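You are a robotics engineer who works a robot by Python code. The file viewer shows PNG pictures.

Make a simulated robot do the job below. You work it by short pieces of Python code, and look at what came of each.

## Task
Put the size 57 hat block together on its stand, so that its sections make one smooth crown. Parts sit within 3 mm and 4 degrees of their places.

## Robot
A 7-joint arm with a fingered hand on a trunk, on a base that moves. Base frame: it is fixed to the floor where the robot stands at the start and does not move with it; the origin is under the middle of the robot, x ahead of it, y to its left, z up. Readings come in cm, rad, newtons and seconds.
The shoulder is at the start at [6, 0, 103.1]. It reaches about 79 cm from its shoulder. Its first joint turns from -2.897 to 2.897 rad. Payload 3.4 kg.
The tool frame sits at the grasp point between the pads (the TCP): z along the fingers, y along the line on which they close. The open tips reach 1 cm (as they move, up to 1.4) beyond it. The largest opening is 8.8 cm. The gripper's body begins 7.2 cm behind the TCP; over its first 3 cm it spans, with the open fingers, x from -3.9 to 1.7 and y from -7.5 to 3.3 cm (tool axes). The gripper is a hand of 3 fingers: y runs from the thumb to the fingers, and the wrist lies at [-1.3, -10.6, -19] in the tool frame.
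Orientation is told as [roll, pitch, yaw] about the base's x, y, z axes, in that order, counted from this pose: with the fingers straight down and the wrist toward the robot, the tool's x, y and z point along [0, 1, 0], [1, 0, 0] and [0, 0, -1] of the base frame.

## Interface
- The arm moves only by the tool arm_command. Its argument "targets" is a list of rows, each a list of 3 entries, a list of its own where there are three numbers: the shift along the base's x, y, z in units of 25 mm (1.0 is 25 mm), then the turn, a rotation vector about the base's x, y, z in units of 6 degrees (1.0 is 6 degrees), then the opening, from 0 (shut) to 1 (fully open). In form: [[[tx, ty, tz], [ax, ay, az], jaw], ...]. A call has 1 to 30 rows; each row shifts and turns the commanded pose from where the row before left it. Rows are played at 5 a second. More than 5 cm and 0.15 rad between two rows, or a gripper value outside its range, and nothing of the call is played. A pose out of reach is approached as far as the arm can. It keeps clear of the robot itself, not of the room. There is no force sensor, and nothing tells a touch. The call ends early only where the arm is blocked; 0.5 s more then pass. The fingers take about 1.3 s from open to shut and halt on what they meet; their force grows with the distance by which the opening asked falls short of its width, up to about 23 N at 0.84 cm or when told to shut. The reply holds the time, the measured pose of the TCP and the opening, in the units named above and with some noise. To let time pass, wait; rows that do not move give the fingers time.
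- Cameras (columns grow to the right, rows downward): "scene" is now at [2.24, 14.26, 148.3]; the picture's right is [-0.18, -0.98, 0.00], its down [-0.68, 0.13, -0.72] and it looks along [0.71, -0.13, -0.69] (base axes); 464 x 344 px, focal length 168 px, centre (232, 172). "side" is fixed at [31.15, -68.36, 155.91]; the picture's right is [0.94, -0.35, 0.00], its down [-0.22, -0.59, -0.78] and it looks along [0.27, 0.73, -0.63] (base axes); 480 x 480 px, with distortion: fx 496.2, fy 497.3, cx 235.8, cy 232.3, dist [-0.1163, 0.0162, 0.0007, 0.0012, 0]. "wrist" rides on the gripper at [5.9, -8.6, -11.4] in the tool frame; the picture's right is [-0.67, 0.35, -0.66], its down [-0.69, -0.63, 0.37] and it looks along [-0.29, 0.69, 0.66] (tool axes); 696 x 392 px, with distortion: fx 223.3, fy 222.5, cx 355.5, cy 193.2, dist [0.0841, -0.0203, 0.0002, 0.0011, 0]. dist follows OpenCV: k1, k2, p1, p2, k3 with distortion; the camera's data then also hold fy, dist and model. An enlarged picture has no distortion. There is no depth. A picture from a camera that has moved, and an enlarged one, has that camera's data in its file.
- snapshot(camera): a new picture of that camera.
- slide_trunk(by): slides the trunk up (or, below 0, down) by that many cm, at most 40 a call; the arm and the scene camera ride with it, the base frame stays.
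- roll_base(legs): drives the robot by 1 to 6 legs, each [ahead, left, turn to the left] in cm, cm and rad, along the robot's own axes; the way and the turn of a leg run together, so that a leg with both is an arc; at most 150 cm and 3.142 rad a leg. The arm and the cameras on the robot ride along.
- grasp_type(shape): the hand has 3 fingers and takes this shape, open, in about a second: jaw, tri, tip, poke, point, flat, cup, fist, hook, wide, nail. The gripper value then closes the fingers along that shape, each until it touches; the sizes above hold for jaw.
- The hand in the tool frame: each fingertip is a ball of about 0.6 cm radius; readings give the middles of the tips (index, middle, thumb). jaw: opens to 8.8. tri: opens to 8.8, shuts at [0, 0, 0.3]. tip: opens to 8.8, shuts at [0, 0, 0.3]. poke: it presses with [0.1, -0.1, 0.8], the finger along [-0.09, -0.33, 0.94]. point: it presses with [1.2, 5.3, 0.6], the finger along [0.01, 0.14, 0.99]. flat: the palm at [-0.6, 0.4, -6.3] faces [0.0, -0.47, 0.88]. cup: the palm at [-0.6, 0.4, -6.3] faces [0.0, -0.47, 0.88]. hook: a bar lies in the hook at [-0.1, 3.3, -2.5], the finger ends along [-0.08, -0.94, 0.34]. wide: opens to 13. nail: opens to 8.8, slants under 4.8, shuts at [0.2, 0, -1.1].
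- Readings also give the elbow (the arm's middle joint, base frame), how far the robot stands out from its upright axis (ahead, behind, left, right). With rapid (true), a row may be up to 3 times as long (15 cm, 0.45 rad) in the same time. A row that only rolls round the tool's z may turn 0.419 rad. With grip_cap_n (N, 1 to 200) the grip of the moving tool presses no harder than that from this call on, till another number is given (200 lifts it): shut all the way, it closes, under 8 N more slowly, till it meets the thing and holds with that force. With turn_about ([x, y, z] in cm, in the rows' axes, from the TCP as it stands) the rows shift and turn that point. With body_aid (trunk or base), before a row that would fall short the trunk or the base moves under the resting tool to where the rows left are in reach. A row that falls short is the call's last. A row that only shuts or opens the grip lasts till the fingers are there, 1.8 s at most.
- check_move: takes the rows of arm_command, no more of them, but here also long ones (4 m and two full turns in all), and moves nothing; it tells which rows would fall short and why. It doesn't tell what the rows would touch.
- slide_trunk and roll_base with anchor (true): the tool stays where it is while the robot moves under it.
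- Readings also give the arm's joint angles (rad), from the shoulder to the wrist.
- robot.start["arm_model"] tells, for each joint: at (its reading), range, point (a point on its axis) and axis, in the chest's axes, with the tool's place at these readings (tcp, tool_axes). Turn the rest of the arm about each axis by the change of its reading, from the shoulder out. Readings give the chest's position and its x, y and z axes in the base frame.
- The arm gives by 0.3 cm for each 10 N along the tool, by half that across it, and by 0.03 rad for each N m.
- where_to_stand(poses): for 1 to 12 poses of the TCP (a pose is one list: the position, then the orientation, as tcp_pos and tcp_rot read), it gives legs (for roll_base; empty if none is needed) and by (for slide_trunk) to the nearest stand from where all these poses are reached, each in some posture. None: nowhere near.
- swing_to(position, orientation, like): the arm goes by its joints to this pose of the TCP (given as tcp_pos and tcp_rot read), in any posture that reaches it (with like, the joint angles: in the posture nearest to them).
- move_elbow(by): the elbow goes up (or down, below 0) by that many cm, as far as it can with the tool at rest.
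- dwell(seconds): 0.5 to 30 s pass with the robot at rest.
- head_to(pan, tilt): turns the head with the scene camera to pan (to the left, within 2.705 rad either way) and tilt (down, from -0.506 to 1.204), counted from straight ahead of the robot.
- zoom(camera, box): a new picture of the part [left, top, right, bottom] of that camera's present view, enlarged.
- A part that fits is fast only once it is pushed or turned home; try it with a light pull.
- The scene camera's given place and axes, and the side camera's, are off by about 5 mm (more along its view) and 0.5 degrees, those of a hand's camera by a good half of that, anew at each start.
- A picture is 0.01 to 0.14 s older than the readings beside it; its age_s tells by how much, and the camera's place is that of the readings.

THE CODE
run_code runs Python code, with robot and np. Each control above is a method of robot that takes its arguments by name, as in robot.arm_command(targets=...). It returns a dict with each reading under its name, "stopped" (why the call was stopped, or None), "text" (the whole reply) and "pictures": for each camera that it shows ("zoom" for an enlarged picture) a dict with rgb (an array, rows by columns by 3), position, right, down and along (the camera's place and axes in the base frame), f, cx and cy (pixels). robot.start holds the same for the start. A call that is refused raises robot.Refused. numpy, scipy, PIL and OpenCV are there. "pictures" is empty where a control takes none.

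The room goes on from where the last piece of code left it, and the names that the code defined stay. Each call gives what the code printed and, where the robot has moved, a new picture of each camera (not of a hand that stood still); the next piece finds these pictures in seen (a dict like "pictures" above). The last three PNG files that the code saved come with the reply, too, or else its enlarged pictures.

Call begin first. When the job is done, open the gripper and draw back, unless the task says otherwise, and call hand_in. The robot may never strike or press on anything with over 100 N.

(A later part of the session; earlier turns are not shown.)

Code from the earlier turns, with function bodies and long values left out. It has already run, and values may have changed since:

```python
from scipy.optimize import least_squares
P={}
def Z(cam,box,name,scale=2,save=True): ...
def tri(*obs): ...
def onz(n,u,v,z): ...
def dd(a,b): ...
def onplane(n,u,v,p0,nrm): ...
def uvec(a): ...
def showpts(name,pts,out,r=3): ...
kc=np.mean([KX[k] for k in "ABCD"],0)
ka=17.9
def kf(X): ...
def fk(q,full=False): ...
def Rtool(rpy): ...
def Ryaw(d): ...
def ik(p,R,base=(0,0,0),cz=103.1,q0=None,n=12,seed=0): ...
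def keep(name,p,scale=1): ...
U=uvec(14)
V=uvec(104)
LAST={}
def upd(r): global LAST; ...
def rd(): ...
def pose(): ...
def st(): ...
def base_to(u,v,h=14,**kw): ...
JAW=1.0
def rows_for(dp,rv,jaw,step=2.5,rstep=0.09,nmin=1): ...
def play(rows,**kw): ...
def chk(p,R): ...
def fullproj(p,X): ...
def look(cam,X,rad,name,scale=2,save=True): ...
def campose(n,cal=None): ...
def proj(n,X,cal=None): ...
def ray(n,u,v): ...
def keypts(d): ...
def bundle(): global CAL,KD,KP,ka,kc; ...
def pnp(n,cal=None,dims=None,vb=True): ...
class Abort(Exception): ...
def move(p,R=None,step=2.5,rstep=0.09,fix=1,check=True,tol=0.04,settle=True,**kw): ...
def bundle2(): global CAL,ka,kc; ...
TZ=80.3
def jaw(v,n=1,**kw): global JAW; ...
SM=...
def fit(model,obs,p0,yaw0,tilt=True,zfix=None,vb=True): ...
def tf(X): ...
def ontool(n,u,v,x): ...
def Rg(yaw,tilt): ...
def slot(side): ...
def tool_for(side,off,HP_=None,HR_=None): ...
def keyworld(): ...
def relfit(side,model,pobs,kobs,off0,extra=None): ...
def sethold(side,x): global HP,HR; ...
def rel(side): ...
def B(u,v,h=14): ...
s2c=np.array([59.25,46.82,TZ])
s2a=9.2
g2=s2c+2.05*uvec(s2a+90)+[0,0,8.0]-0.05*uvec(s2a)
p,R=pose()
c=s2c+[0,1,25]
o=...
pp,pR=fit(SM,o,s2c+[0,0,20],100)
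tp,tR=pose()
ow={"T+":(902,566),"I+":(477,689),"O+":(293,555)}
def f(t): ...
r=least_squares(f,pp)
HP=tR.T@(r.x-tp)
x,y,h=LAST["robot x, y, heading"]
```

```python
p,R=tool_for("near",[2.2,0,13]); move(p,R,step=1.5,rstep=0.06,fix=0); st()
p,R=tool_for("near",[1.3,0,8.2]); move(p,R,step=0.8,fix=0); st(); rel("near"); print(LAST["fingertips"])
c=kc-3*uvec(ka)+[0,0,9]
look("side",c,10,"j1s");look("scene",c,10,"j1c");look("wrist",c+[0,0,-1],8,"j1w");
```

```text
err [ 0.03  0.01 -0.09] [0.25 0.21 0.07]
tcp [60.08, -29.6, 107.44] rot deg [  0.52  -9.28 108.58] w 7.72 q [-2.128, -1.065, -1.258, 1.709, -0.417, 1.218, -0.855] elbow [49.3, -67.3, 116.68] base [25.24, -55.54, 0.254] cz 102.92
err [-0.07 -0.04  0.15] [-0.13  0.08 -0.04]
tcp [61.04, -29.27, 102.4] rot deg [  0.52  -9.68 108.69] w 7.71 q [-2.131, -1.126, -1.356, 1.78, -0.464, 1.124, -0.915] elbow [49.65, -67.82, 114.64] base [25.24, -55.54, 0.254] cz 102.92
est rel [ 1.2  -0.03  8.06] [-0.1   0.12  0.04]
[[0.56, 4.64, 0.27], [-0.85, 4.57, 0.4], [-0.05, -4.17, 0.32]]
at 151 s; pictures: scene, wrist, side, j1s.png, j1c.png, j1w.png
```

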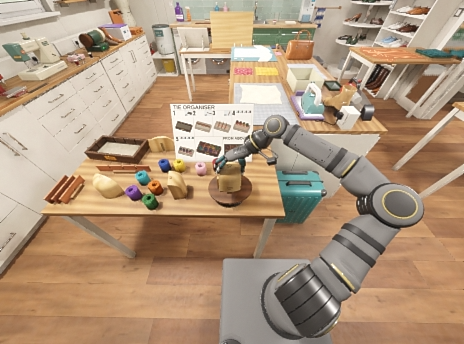

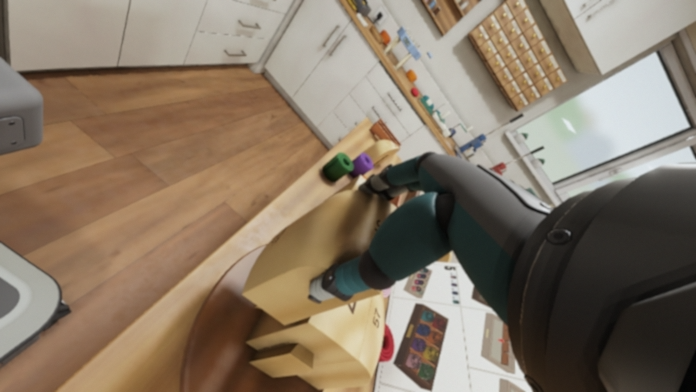

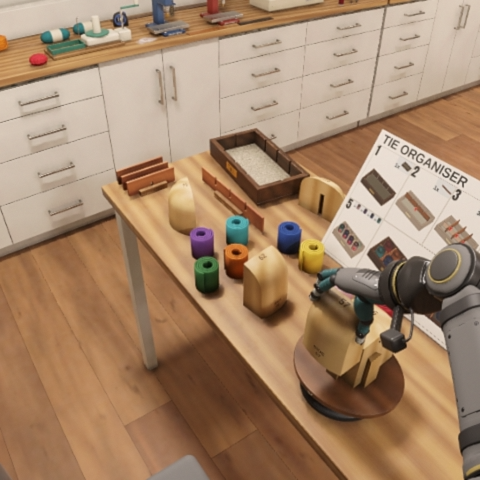

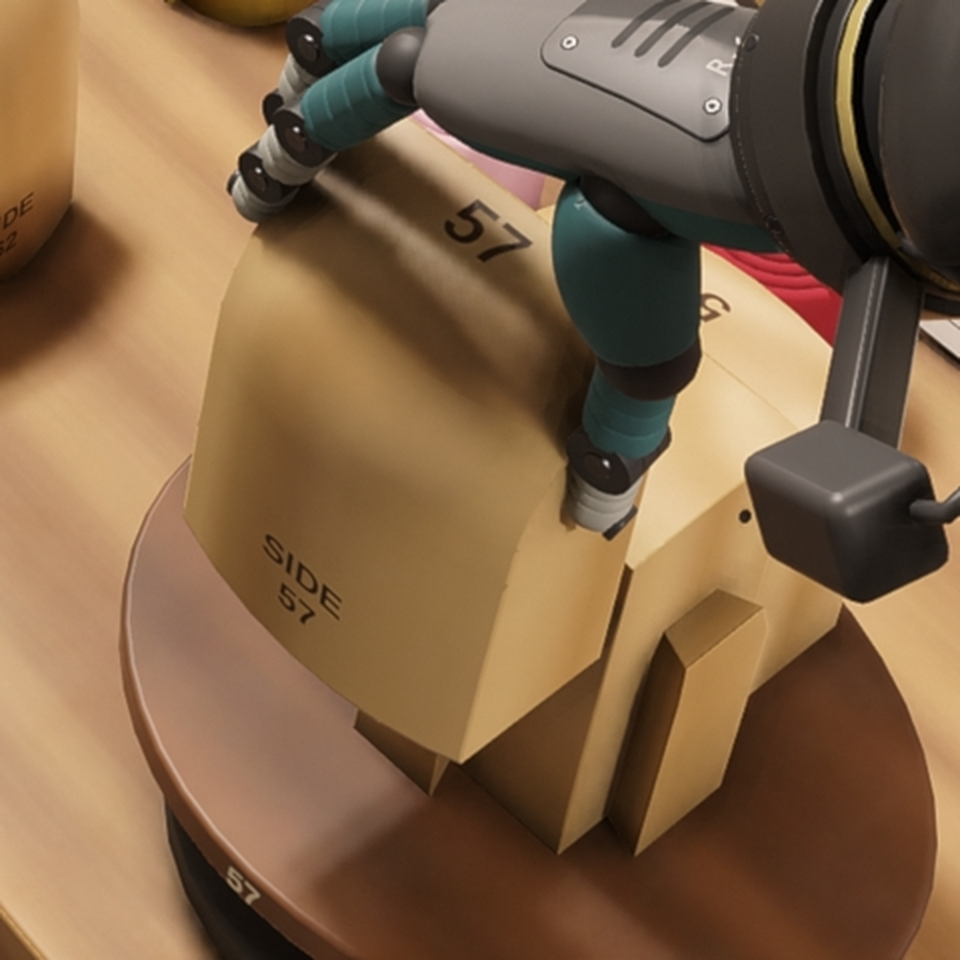

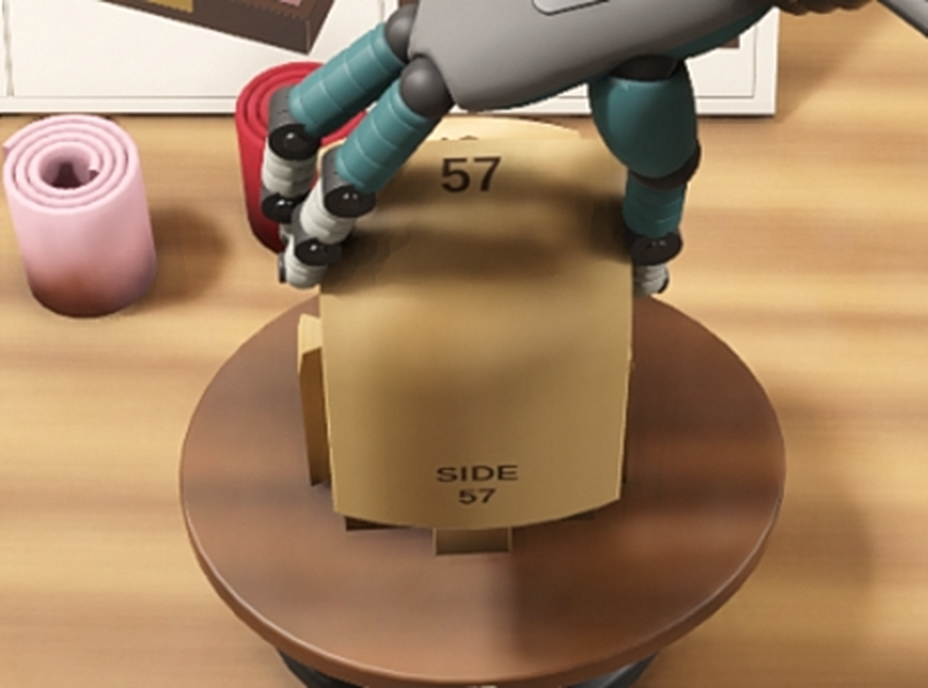

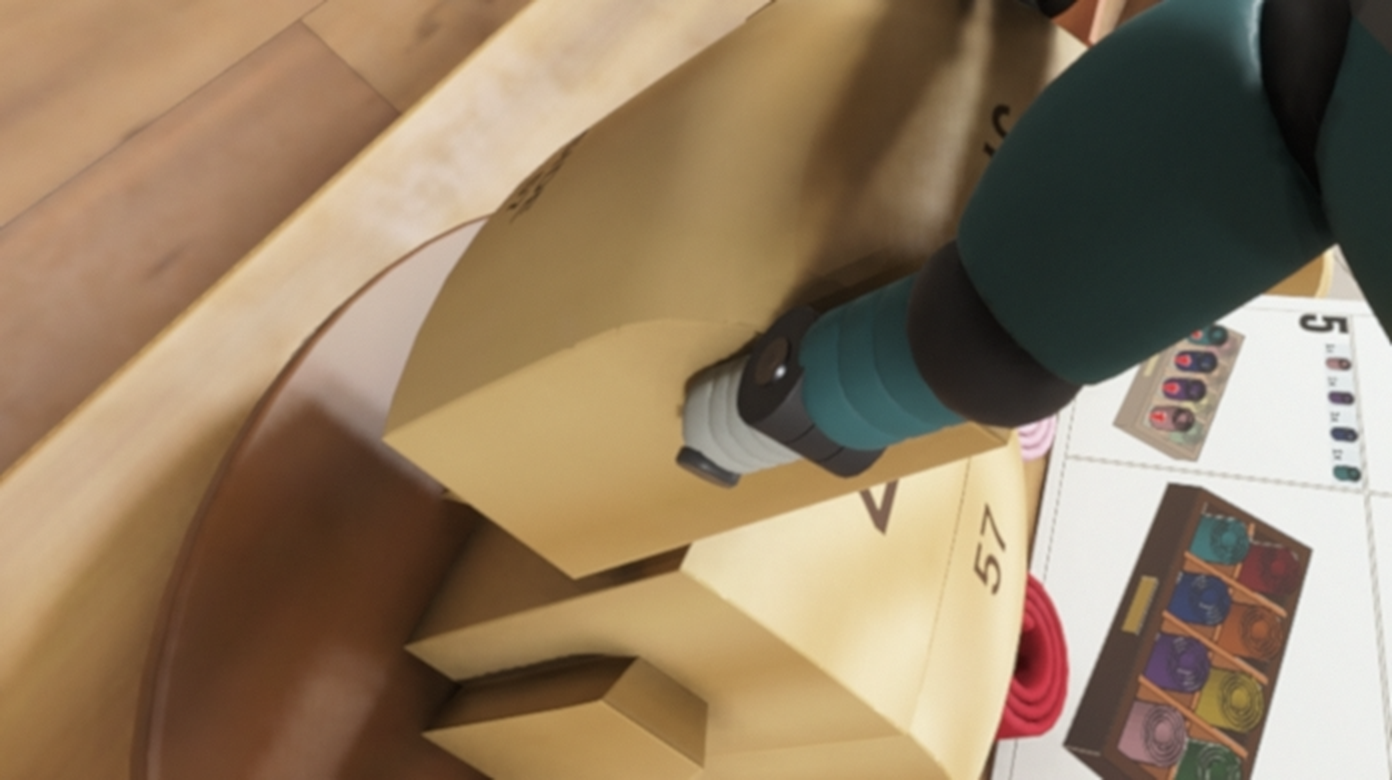

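```python
x=relfit("near",SM,{"j1s":{"O+":(462,763),"O-":(183,516),"I+":(600,657)},
"j1c":{"O+":(619,498),"O-":(335,512)},
"j1w":{"T+":(1006,446),"I+":(575,579),"O+":(383,438)}},
 {"j1s":dict(B=(634,570),B0=(559,855),tA0=(353,726),tB0=(431,796),fB0=(636,856),fC0=(721,786)),"j1c":dict(A0=(346,531),tA0=(436,555),tB0=(511,551),bA0=(311,485)),"j1w":dict(B=(680,569),C=(907,733),B0=(404,647),fB0=(422,735))},[1.2,0,8])
sethold("near",x)
```

```text
j1s rms 0.024 shift [-0.    0.    0.01]
  j1c rms 0.016 shift [0.04 0.08 0.08]
  j1w rms 0.024 shift [-0.13  0.02  0.1 ]
rel pos [0.51 0.02 7.64] rot deg [-0.4   0.2  -0.08] sd [0.04 0.03 0.06] [0.23 0.29 0.2 ]
HP [-2.68 -1.13  8.26]
at 151 s; pictures: none, as the robot has not moved
```

```python
for n in ["h1w","i1w","i3w","h2w","j1w"]:
    q=P[n]; print(n,q["R"].T@(q["position"]-q["tcp"]))
p,R=tool_for("near",[0.17,0,7.2]); move(p,R,step=0.15,rstep=0.005,fix=0); rel("near")
look("side",c,10,"j2s");look("wrist",c+[0,0,-1],8,"j2w");
```

```text
h1w [  5.88  -8.45 -11.32]
i1w [  5.93  -8.8  -11.25]
i3w [  5.89  -8.71 -11.18]
h2w [  6.06  -8.47 -11.47]
j1w [  5.76  -8.6  -11.41]
err [ 0.04  0.07 -0.02] [ 0.29 -0.29  0.21]
est rel [0.29 0.09 7.2 ] [ 0.18 -0.36 -0.21]
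at 153 s; pictures: scene, wrist, side, j2s.png, j2w.png
```

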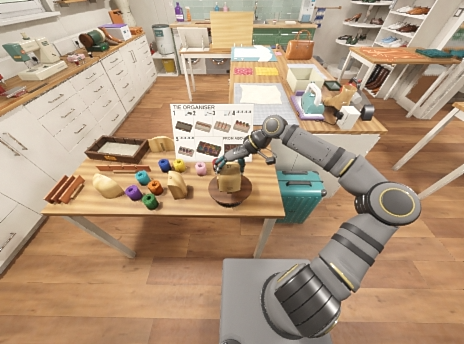

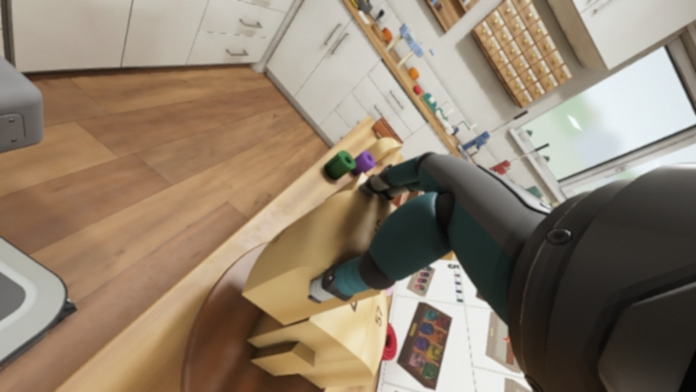

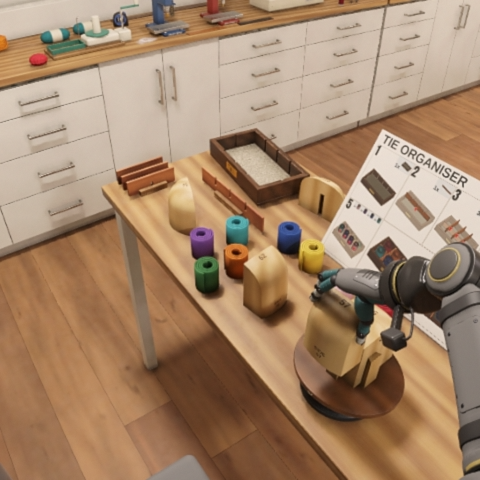

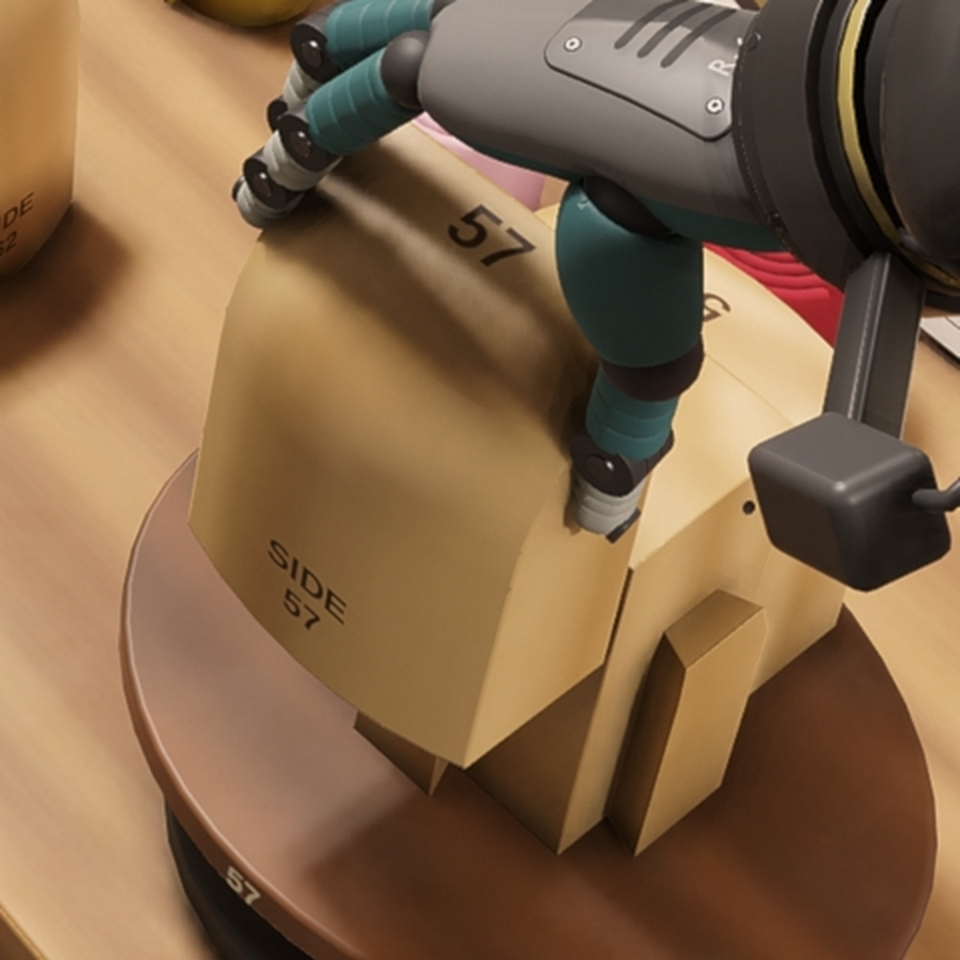

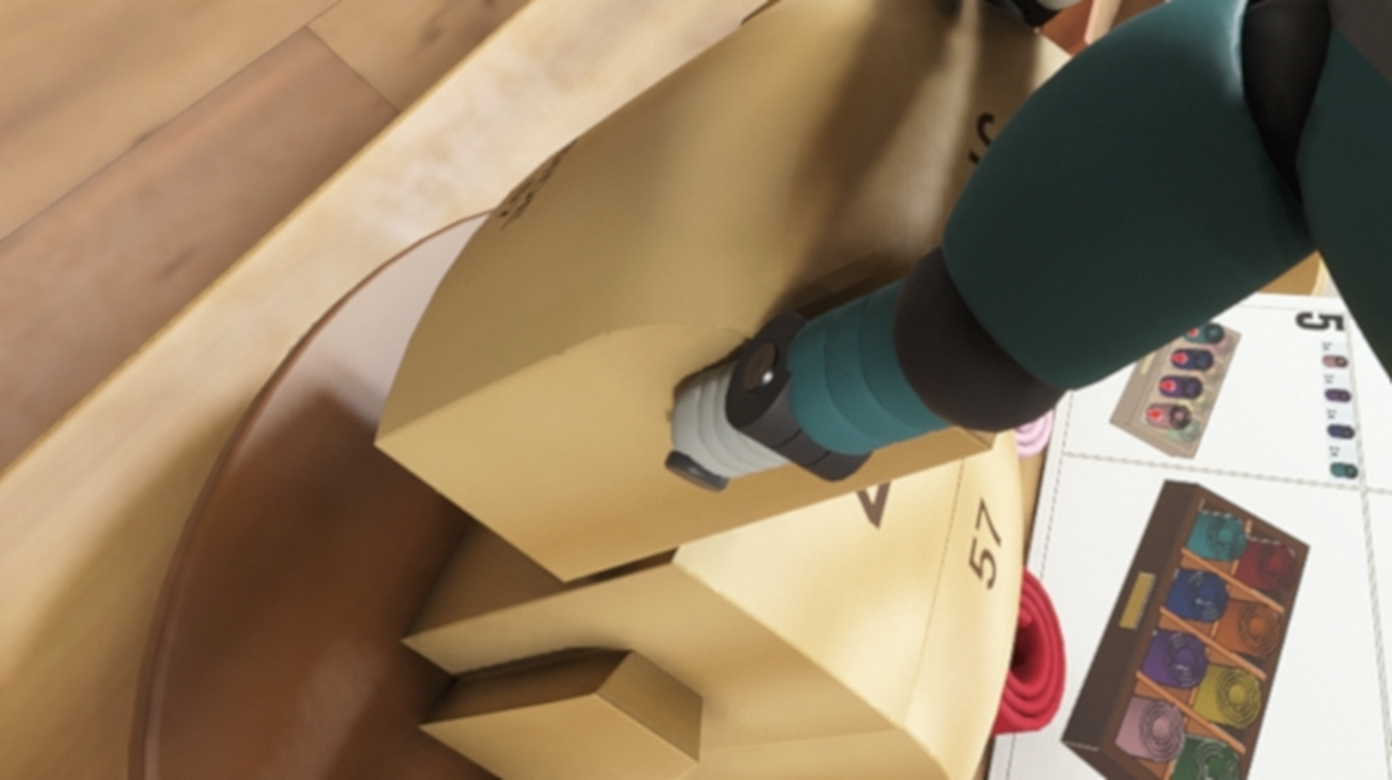

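```python
x=relfit("near",SM,{"j2s":{"O+":(466,769),"O-":(188,521),"I+":(603,663)},
"j2w":{"T+":(990,449),"I+":(564,583),"O+":(374,443)}},
 {"j2s":dict(B=(634,570),B0=(559,855),tA0=(353,726),tB0=(431,796),fB0=(636,856),fC0=(721,786)),"j2w":dict(B=(671,562),C=(902,726),B0=(400,640),fB0=(418,728))},[.3,0,7.2])
sethold("near",x)
p,R=tool_for("near",[0.1,0,6.9]); move(p,R,step=0.15,rstep=0.005,fix=0); rel("near")
p,R=tool_for("near",[0.08,0,5.2]); move(p,R,step=0.2,fix=0); rel("near"); print(LAST["fingertips"])
look("side",c,10,"j3s");look("wrist",c+[0,0,-2],8,"j3w");
```

```text
j2s rms 0.027 shift [-0.    0.    0.01]
  j2w rms 0.027 shift [-0.36 -0.05  0.11]
rel pos [0.3  0.03 7.25] rot deg [-0.07  0.05 -0.4 ] sd [0.04 0.03 0.08] [0.24 0.3  0.22]
HP [-2.67 -1.06  8.22]
err [-0.1  -0.08 -0.1 ] [-0.19 -0.01 -0.12]
est rel [-0.03 -0.08  7.  ] [-0.19  0.05  0.12]
err [-0.    0.13  0.04] [-0.36  0.11 -0.2 ]
est rel [0.09 0.08 5.17] [-0.3   0.21  0.2 ]
[[0.51, 4.73, 0.36], [-1.02, 4.58, 0.31], [-0.04, -4.17, 0.26]]
at 158 s; pictures: scene, wrist, side, j3s.png, j3w.png
```

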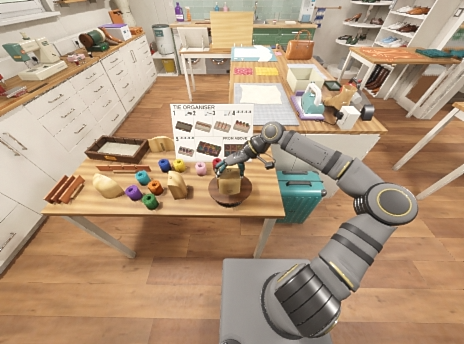

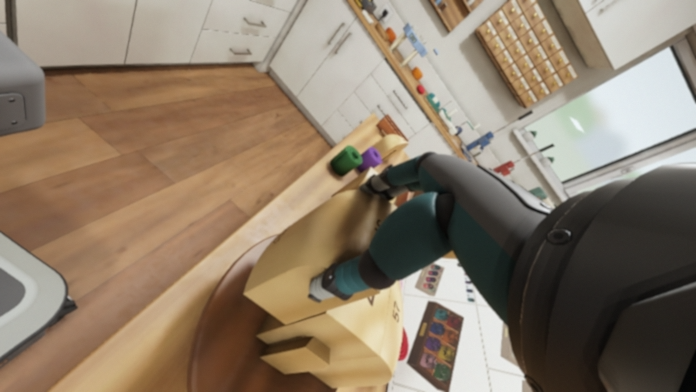

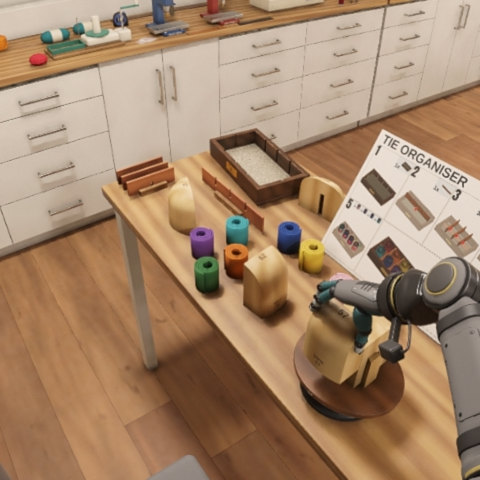

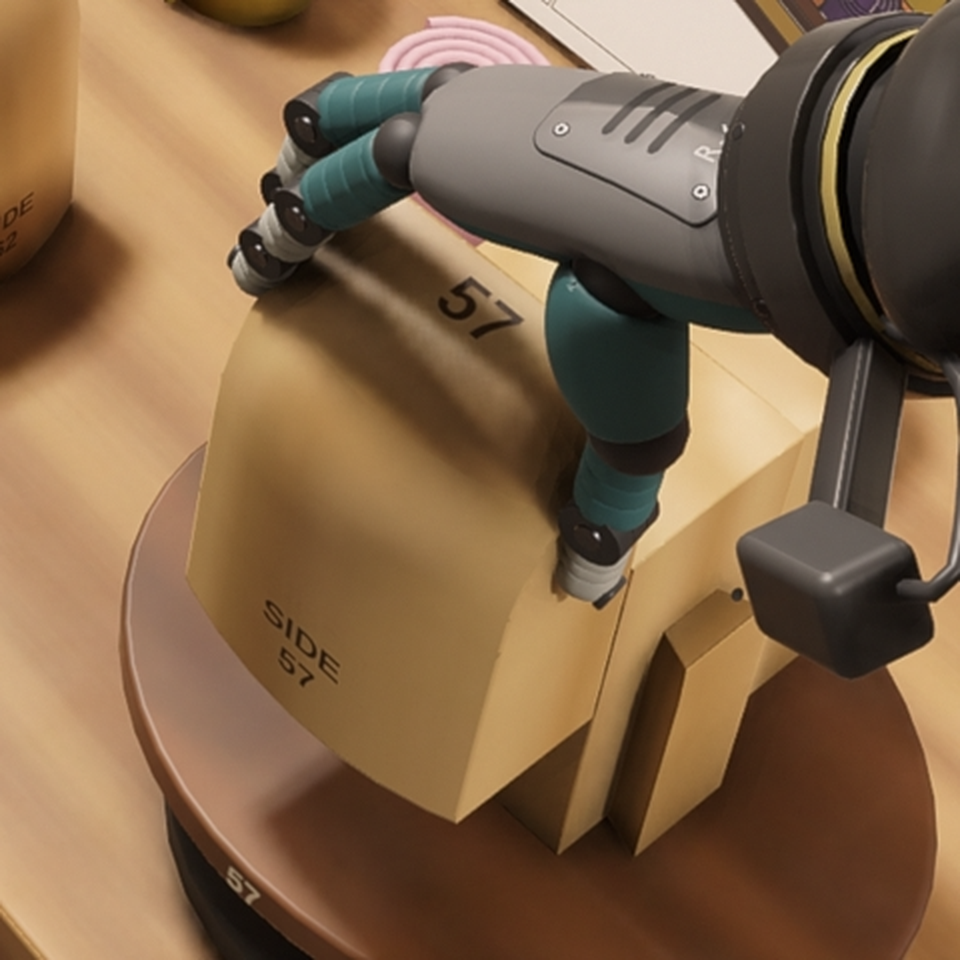

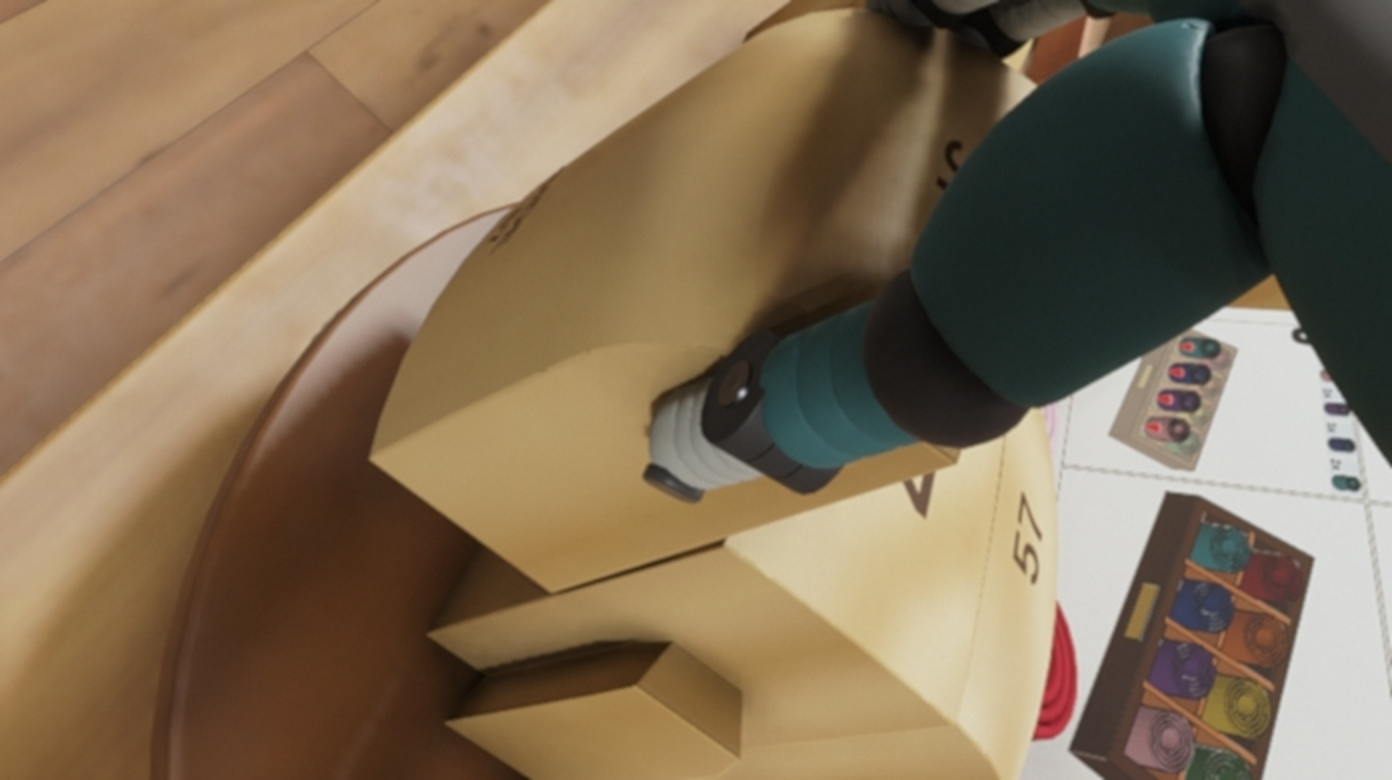

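```python
p,R=tool_for("near",[0.05,0,2.5]); move(p,R,step=0.3,fix=0); a,b=rel("near")
assert a[2]<2.9
p,R=tool_for("near",[0.05,0,0.0]); move(p,R,step=0.25,fix=0); a,b=rel("near"); print(LAST["fingertips"])
c2=kc-2*uvec(ka)+[0,0,6]
look("side",c2,10,"j4s");look("wrist",c2,8,"j4w");
```

```text
err [ 0.19 -0.07 -0.04] [ 0.42  0.14 -0.18]
est rel [ 0.22 -0.07  2.54] [ 0.44 -0.    0.18]
err [-0.06  0.05  0.03] [-0.23 -0.09  0.33]
est rel [ 0.01  0.05 -0.03] [-0.24 -0.01 -0.33]
[[0.47, 4.7, 0.26], [-0.86, 4.56, 0.42], [0.0, -4.06, 0.32]]
at 163 s; pictures: scene, wrist, side, j4s.png, j4w.png
```

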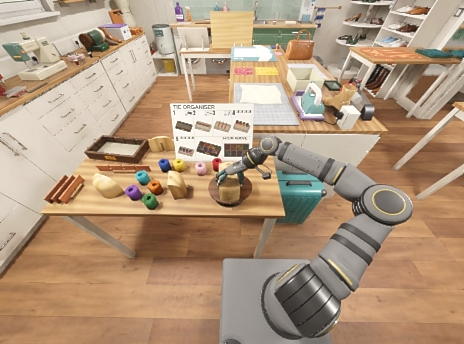

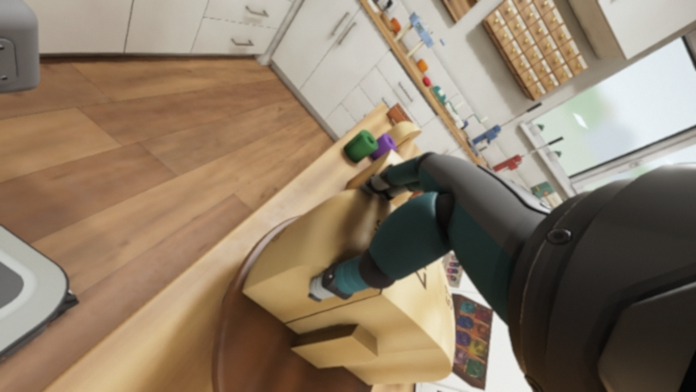

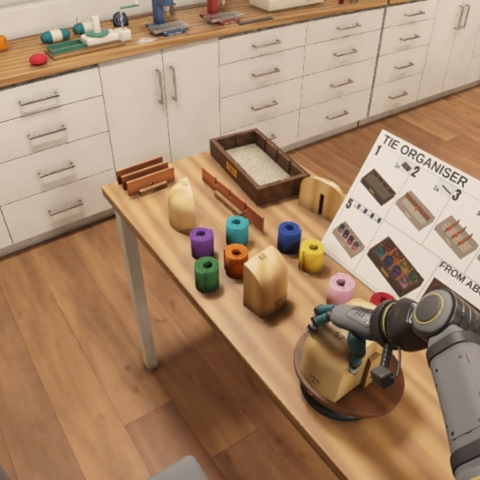

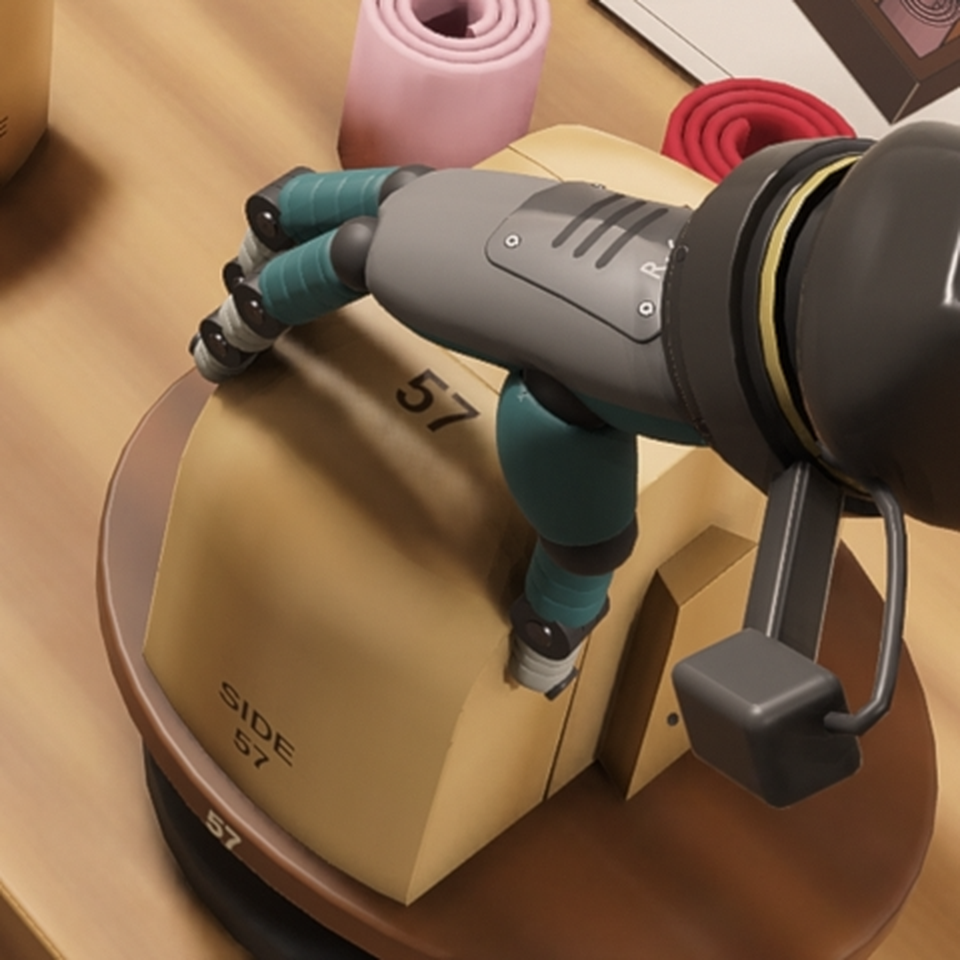

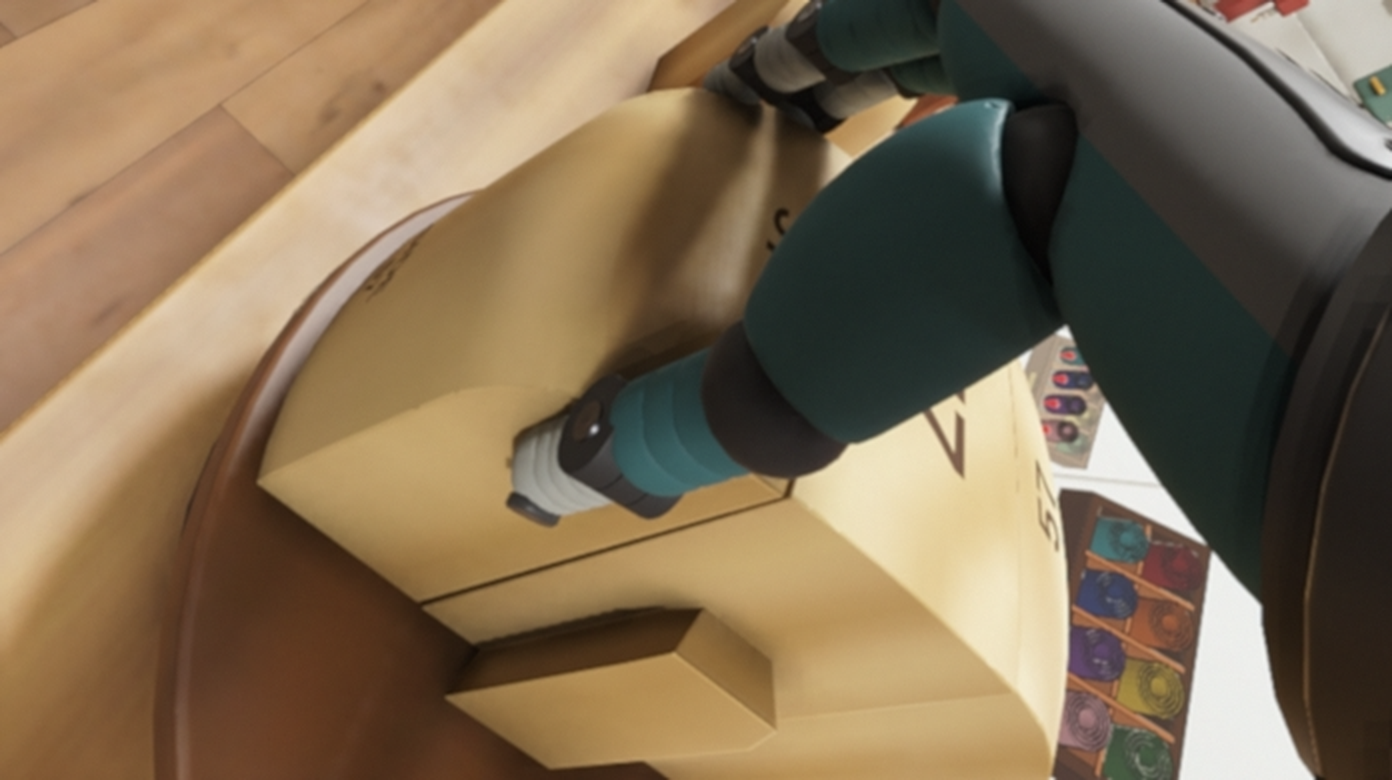

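```python
play(rows_for(0.15*uvec(ka)+[0,0,-0.05],np.array([0,0,np.radians(0.5)]),JAW,nmin=3)); rd(); rel("near")
jaw(0.72); jaw(0.82)
p,R=pose(); move(p+[0,0,13],R,step=1.2,fix=0); st()
look("scene",kc+[0,0,5],10,"j5c");look("wrist",kc+[0,0,5],10,"j5w");
```

```text
est rel [-0.04  0.09 -0.07] [0.04 0.05 0.29]
jaw 0.72 w 9.13 [[0.42, 5.06, 0.23], [-0.85, 5.3, 0.1], [0.0, -5.34, 0.0]]
jaw 0.82 w 10.67 [[0.48, 5.95, -0.39], [-0.95, 5.91, -0.2], [-0.04, -5.99, -0.35]]
err [-0.09  0.14 -0.11] [ 0.    0.   -0.11]
tcp [61.92, -29.16, 107.67] rot deg [  1.09  -9.05 109.15] w 10.67 q [-2.199, -1.035, -1.323, 1.6, -0.387, 1.257, -0.904] elbow [49.92, -65.74, 116.82] base [25.24, -55.54, 0.254] cz 102.82
at 171 s; pictures: scene, wrist, side, j5c.png, j5w.png
```

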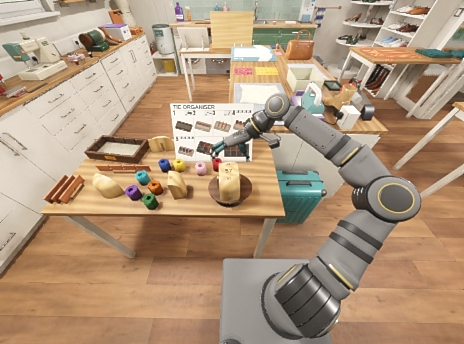

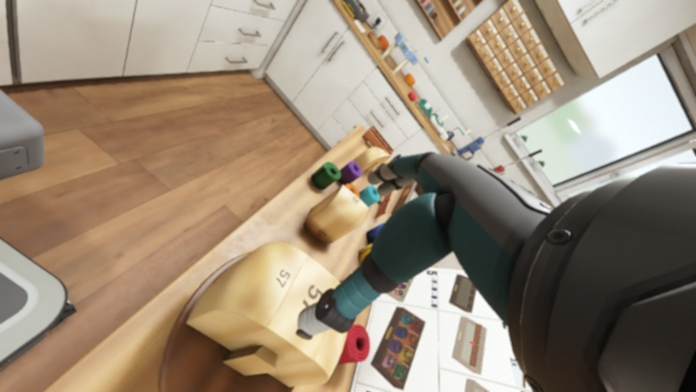

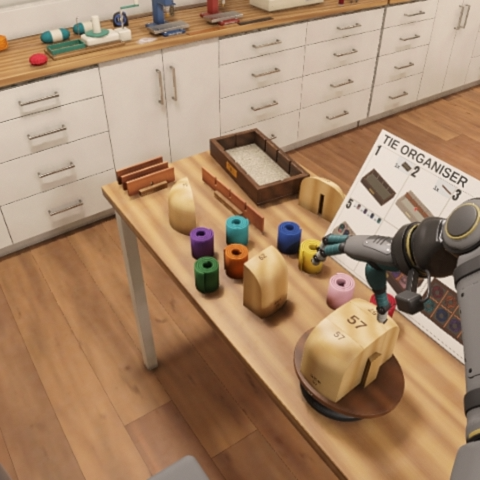

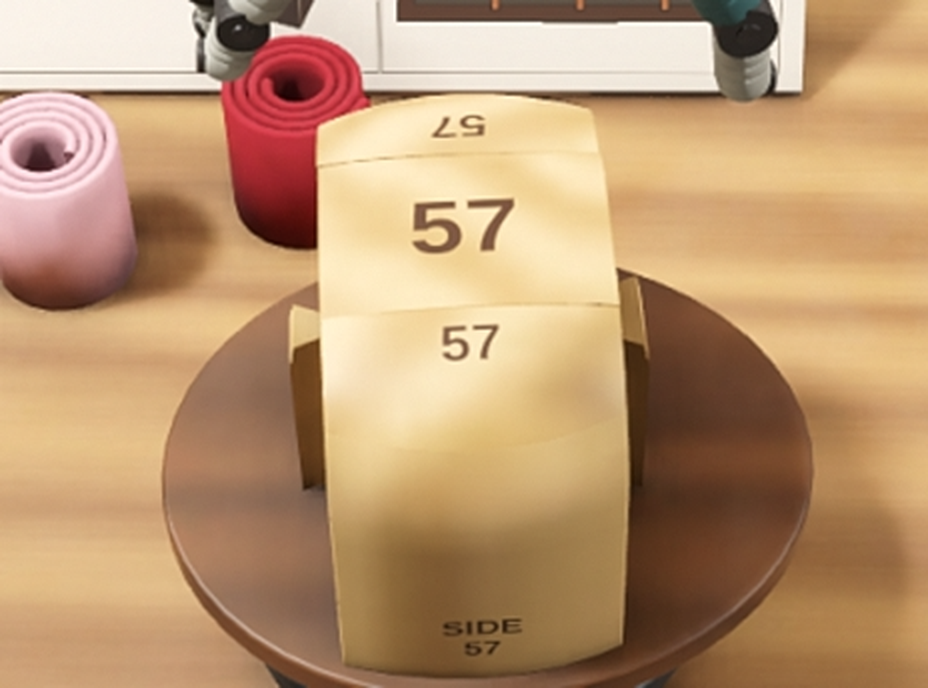

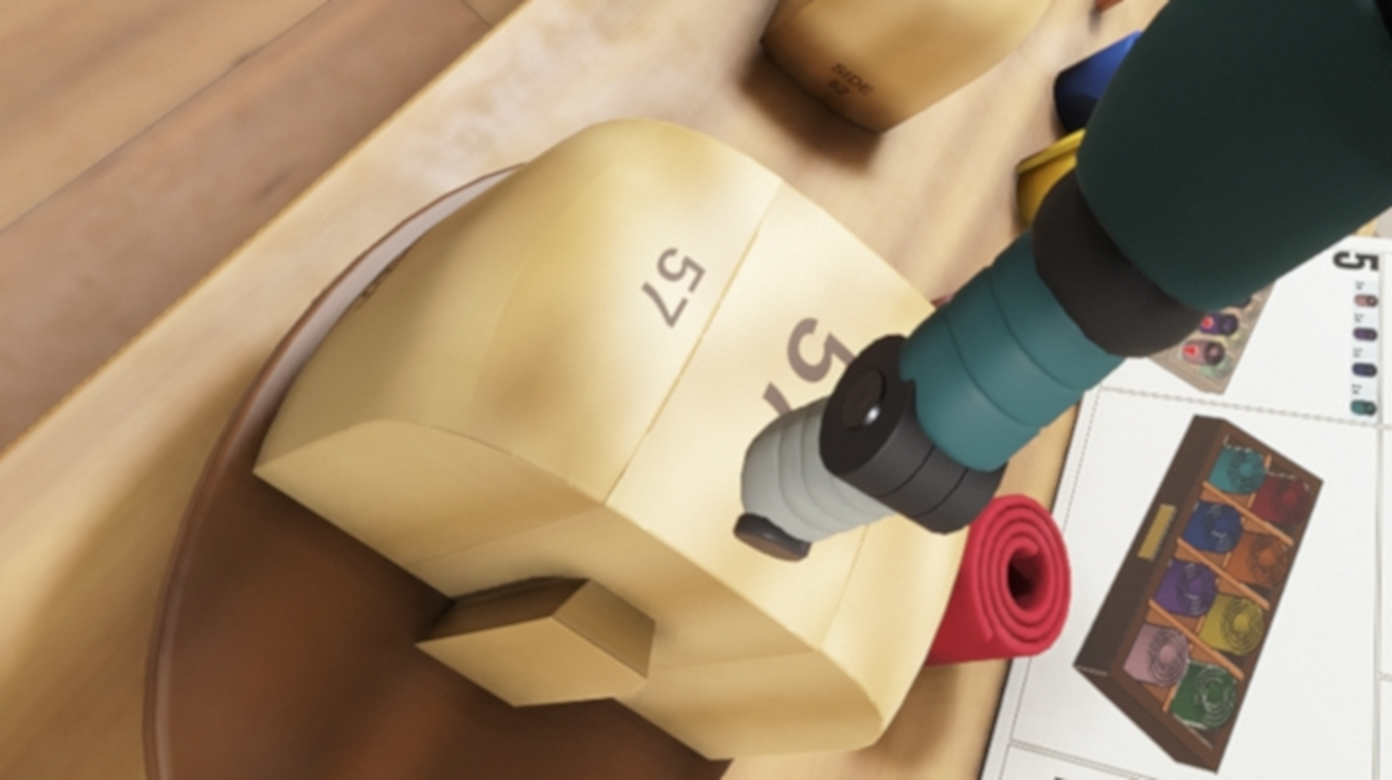

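```python
x,y,h=LAST["robot x, y, heading"]
move(np.array([x,y,0])+46*U+8*V+[0,0,110],Rg(20,0),fix=0); st()
base_to(6,0); st()
upd(robot.head_to(pan=0.1,tilt=0.85))
move([54,16,104],Rg(-10,0),fix=0); st()
jaw(0.40)
tp,tR=pose()
look("side",tp+[0,0,3.5],7,"th");
jaw(0.66)
```

```text
err [ 0.27 -0.01  0.08] [-0.1   0.45  0.29]
tcp [67.67, -36.64, 109.92] rot deg [-0.06 -0.46 19.71] w 10.67 q [-1.281, -0.318, -0.899, 1.866, -0.513, 0.874, 0.447] elbow [33.09, -60.53, 128.32] base [25.24, -55.54, 0.254] cz 102.95
base u,v,h 5.3202333171903256 1.5798472871318978 14.839606893888321
tcp [47.49, 22.01, 109.86] rot deg [-0.06 -0.4  19.88] w 10.67 q [-1.281, -0.318, -0.899, 1.866, -0.513, 0.874, 0.447] elbow [13.59, -2.11, 128.29] base [4.78, 2.82, 0.259] cz 102.9
err [-0.17  0.03 -0.03] [-0.17  0.03  0.03]
tcp [54.17, 15.97, 104.03] rot deg [  0.17   0.   -10.03] w 10.67 q [-1.11, 0.058, -1.035, 1.836, -0.382, 0.737, 0.737] elbow [14.4, 6.89, 128.76] base [4.78, 2.8, 0.259] cz 102.9
jaw 0.4 w 5.03 [[0.4, 3.16, 0.3], [-0.88, 3.15, 0.3], [0.03, -3.33, 0.15]]
jaw 0.66 w 8.23 [[0.48, 4.97, 0.35], [-0.97, 4.93, 0.36], [0.04, -4.94, 0.2]]
at 187 s; pictures: scene, wrist, side, th.png
```

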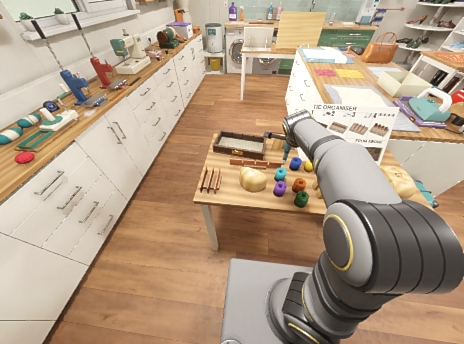

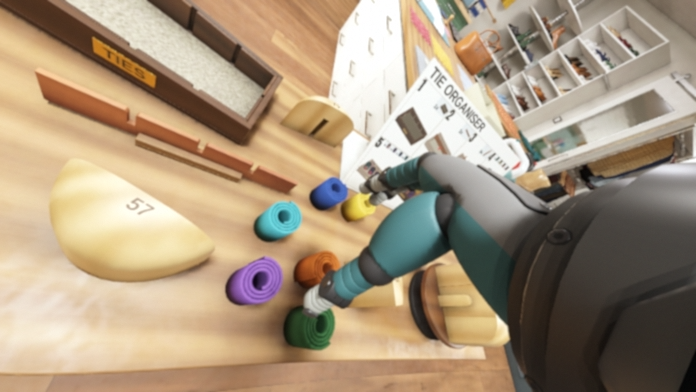

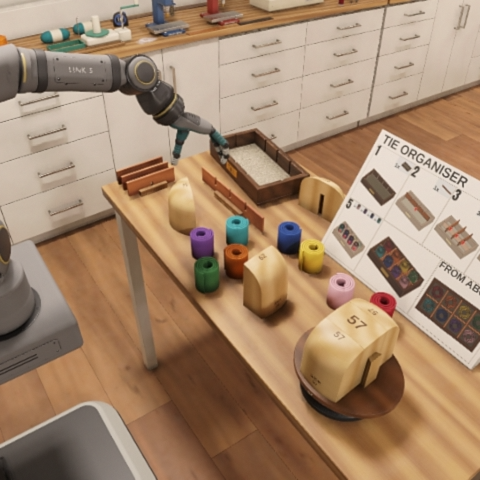

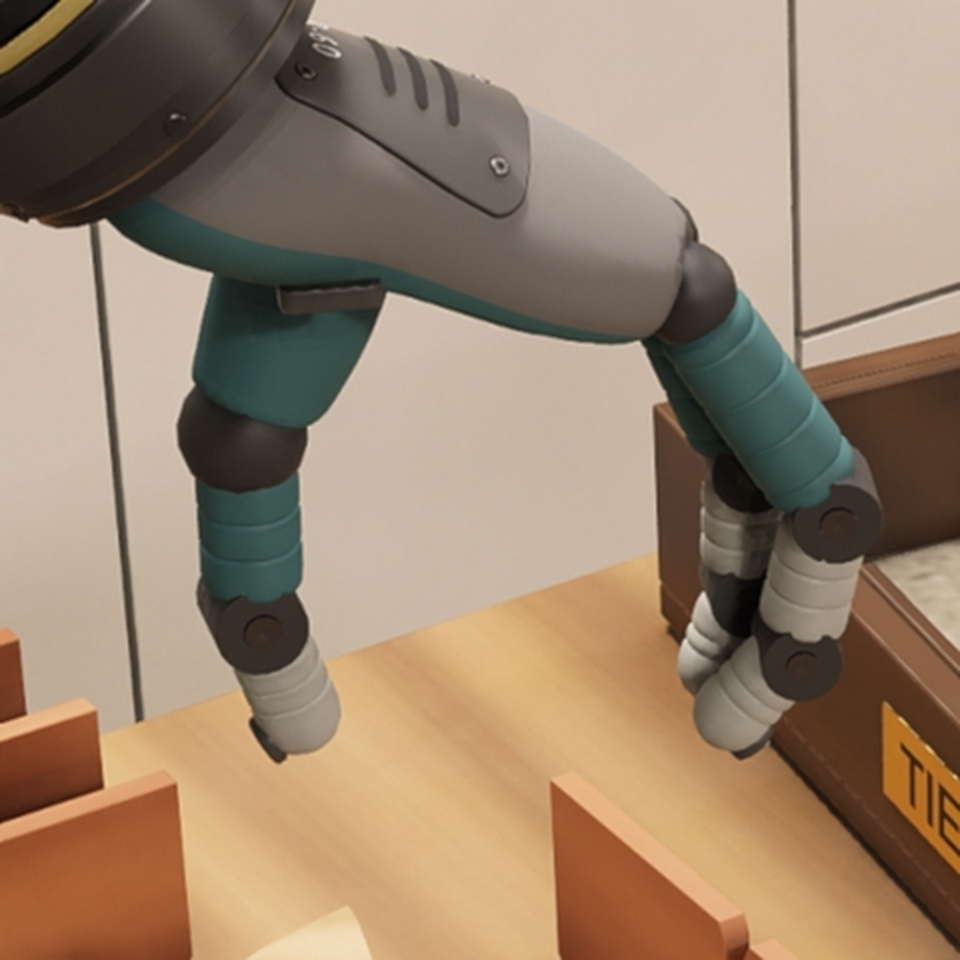

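```python
fc=np.array([54,28,TZ])
look("wrist",fc+[-2,0,5],9,"f0");
look("scene",fc+[-2,0,5],10,"f0c");
move([60,31,103],Rg(-80,8),fix=0); st()
look("wrist",fc+[0,0,5],9,"f1");
```

```text
Traceback (most recent call last):
  File "code50", line 4, in <module>
    move([60,31,103],Rg(-80,8),fix=0); st()
    ~~~~^^^^^^^^^^^^^^^^^^^^^^^^^^^^^
  File "code21", line 9, in move
    if "every row is in reach" not in c["text"]: raise Abort(c["text"])
                                                 ^^^^^^^^^^^^^^^^^^^^^^
Abort: would fall short: row 1 (row 1: the arm is stretched; short by 2.8 cm and 0.209 rad; no clear posture reaches the last pose from here; it does with the base 10.0 cm ahead and 0.0 to the left; it does with the tool turned by [0.436, -0.297, -0.052] rad about the base axes; with body_aid the robot looks for a place from which the rows are in reach)
fingertips at the last pose, as now bent (base frame): [[61.3, 26.4, 102.0], [59.9, 26.1, 101.9], [59.1, 35.8, 103.5]]
at 187 s; pictures: scene, wrist, side, f0.png, f0c.png
```

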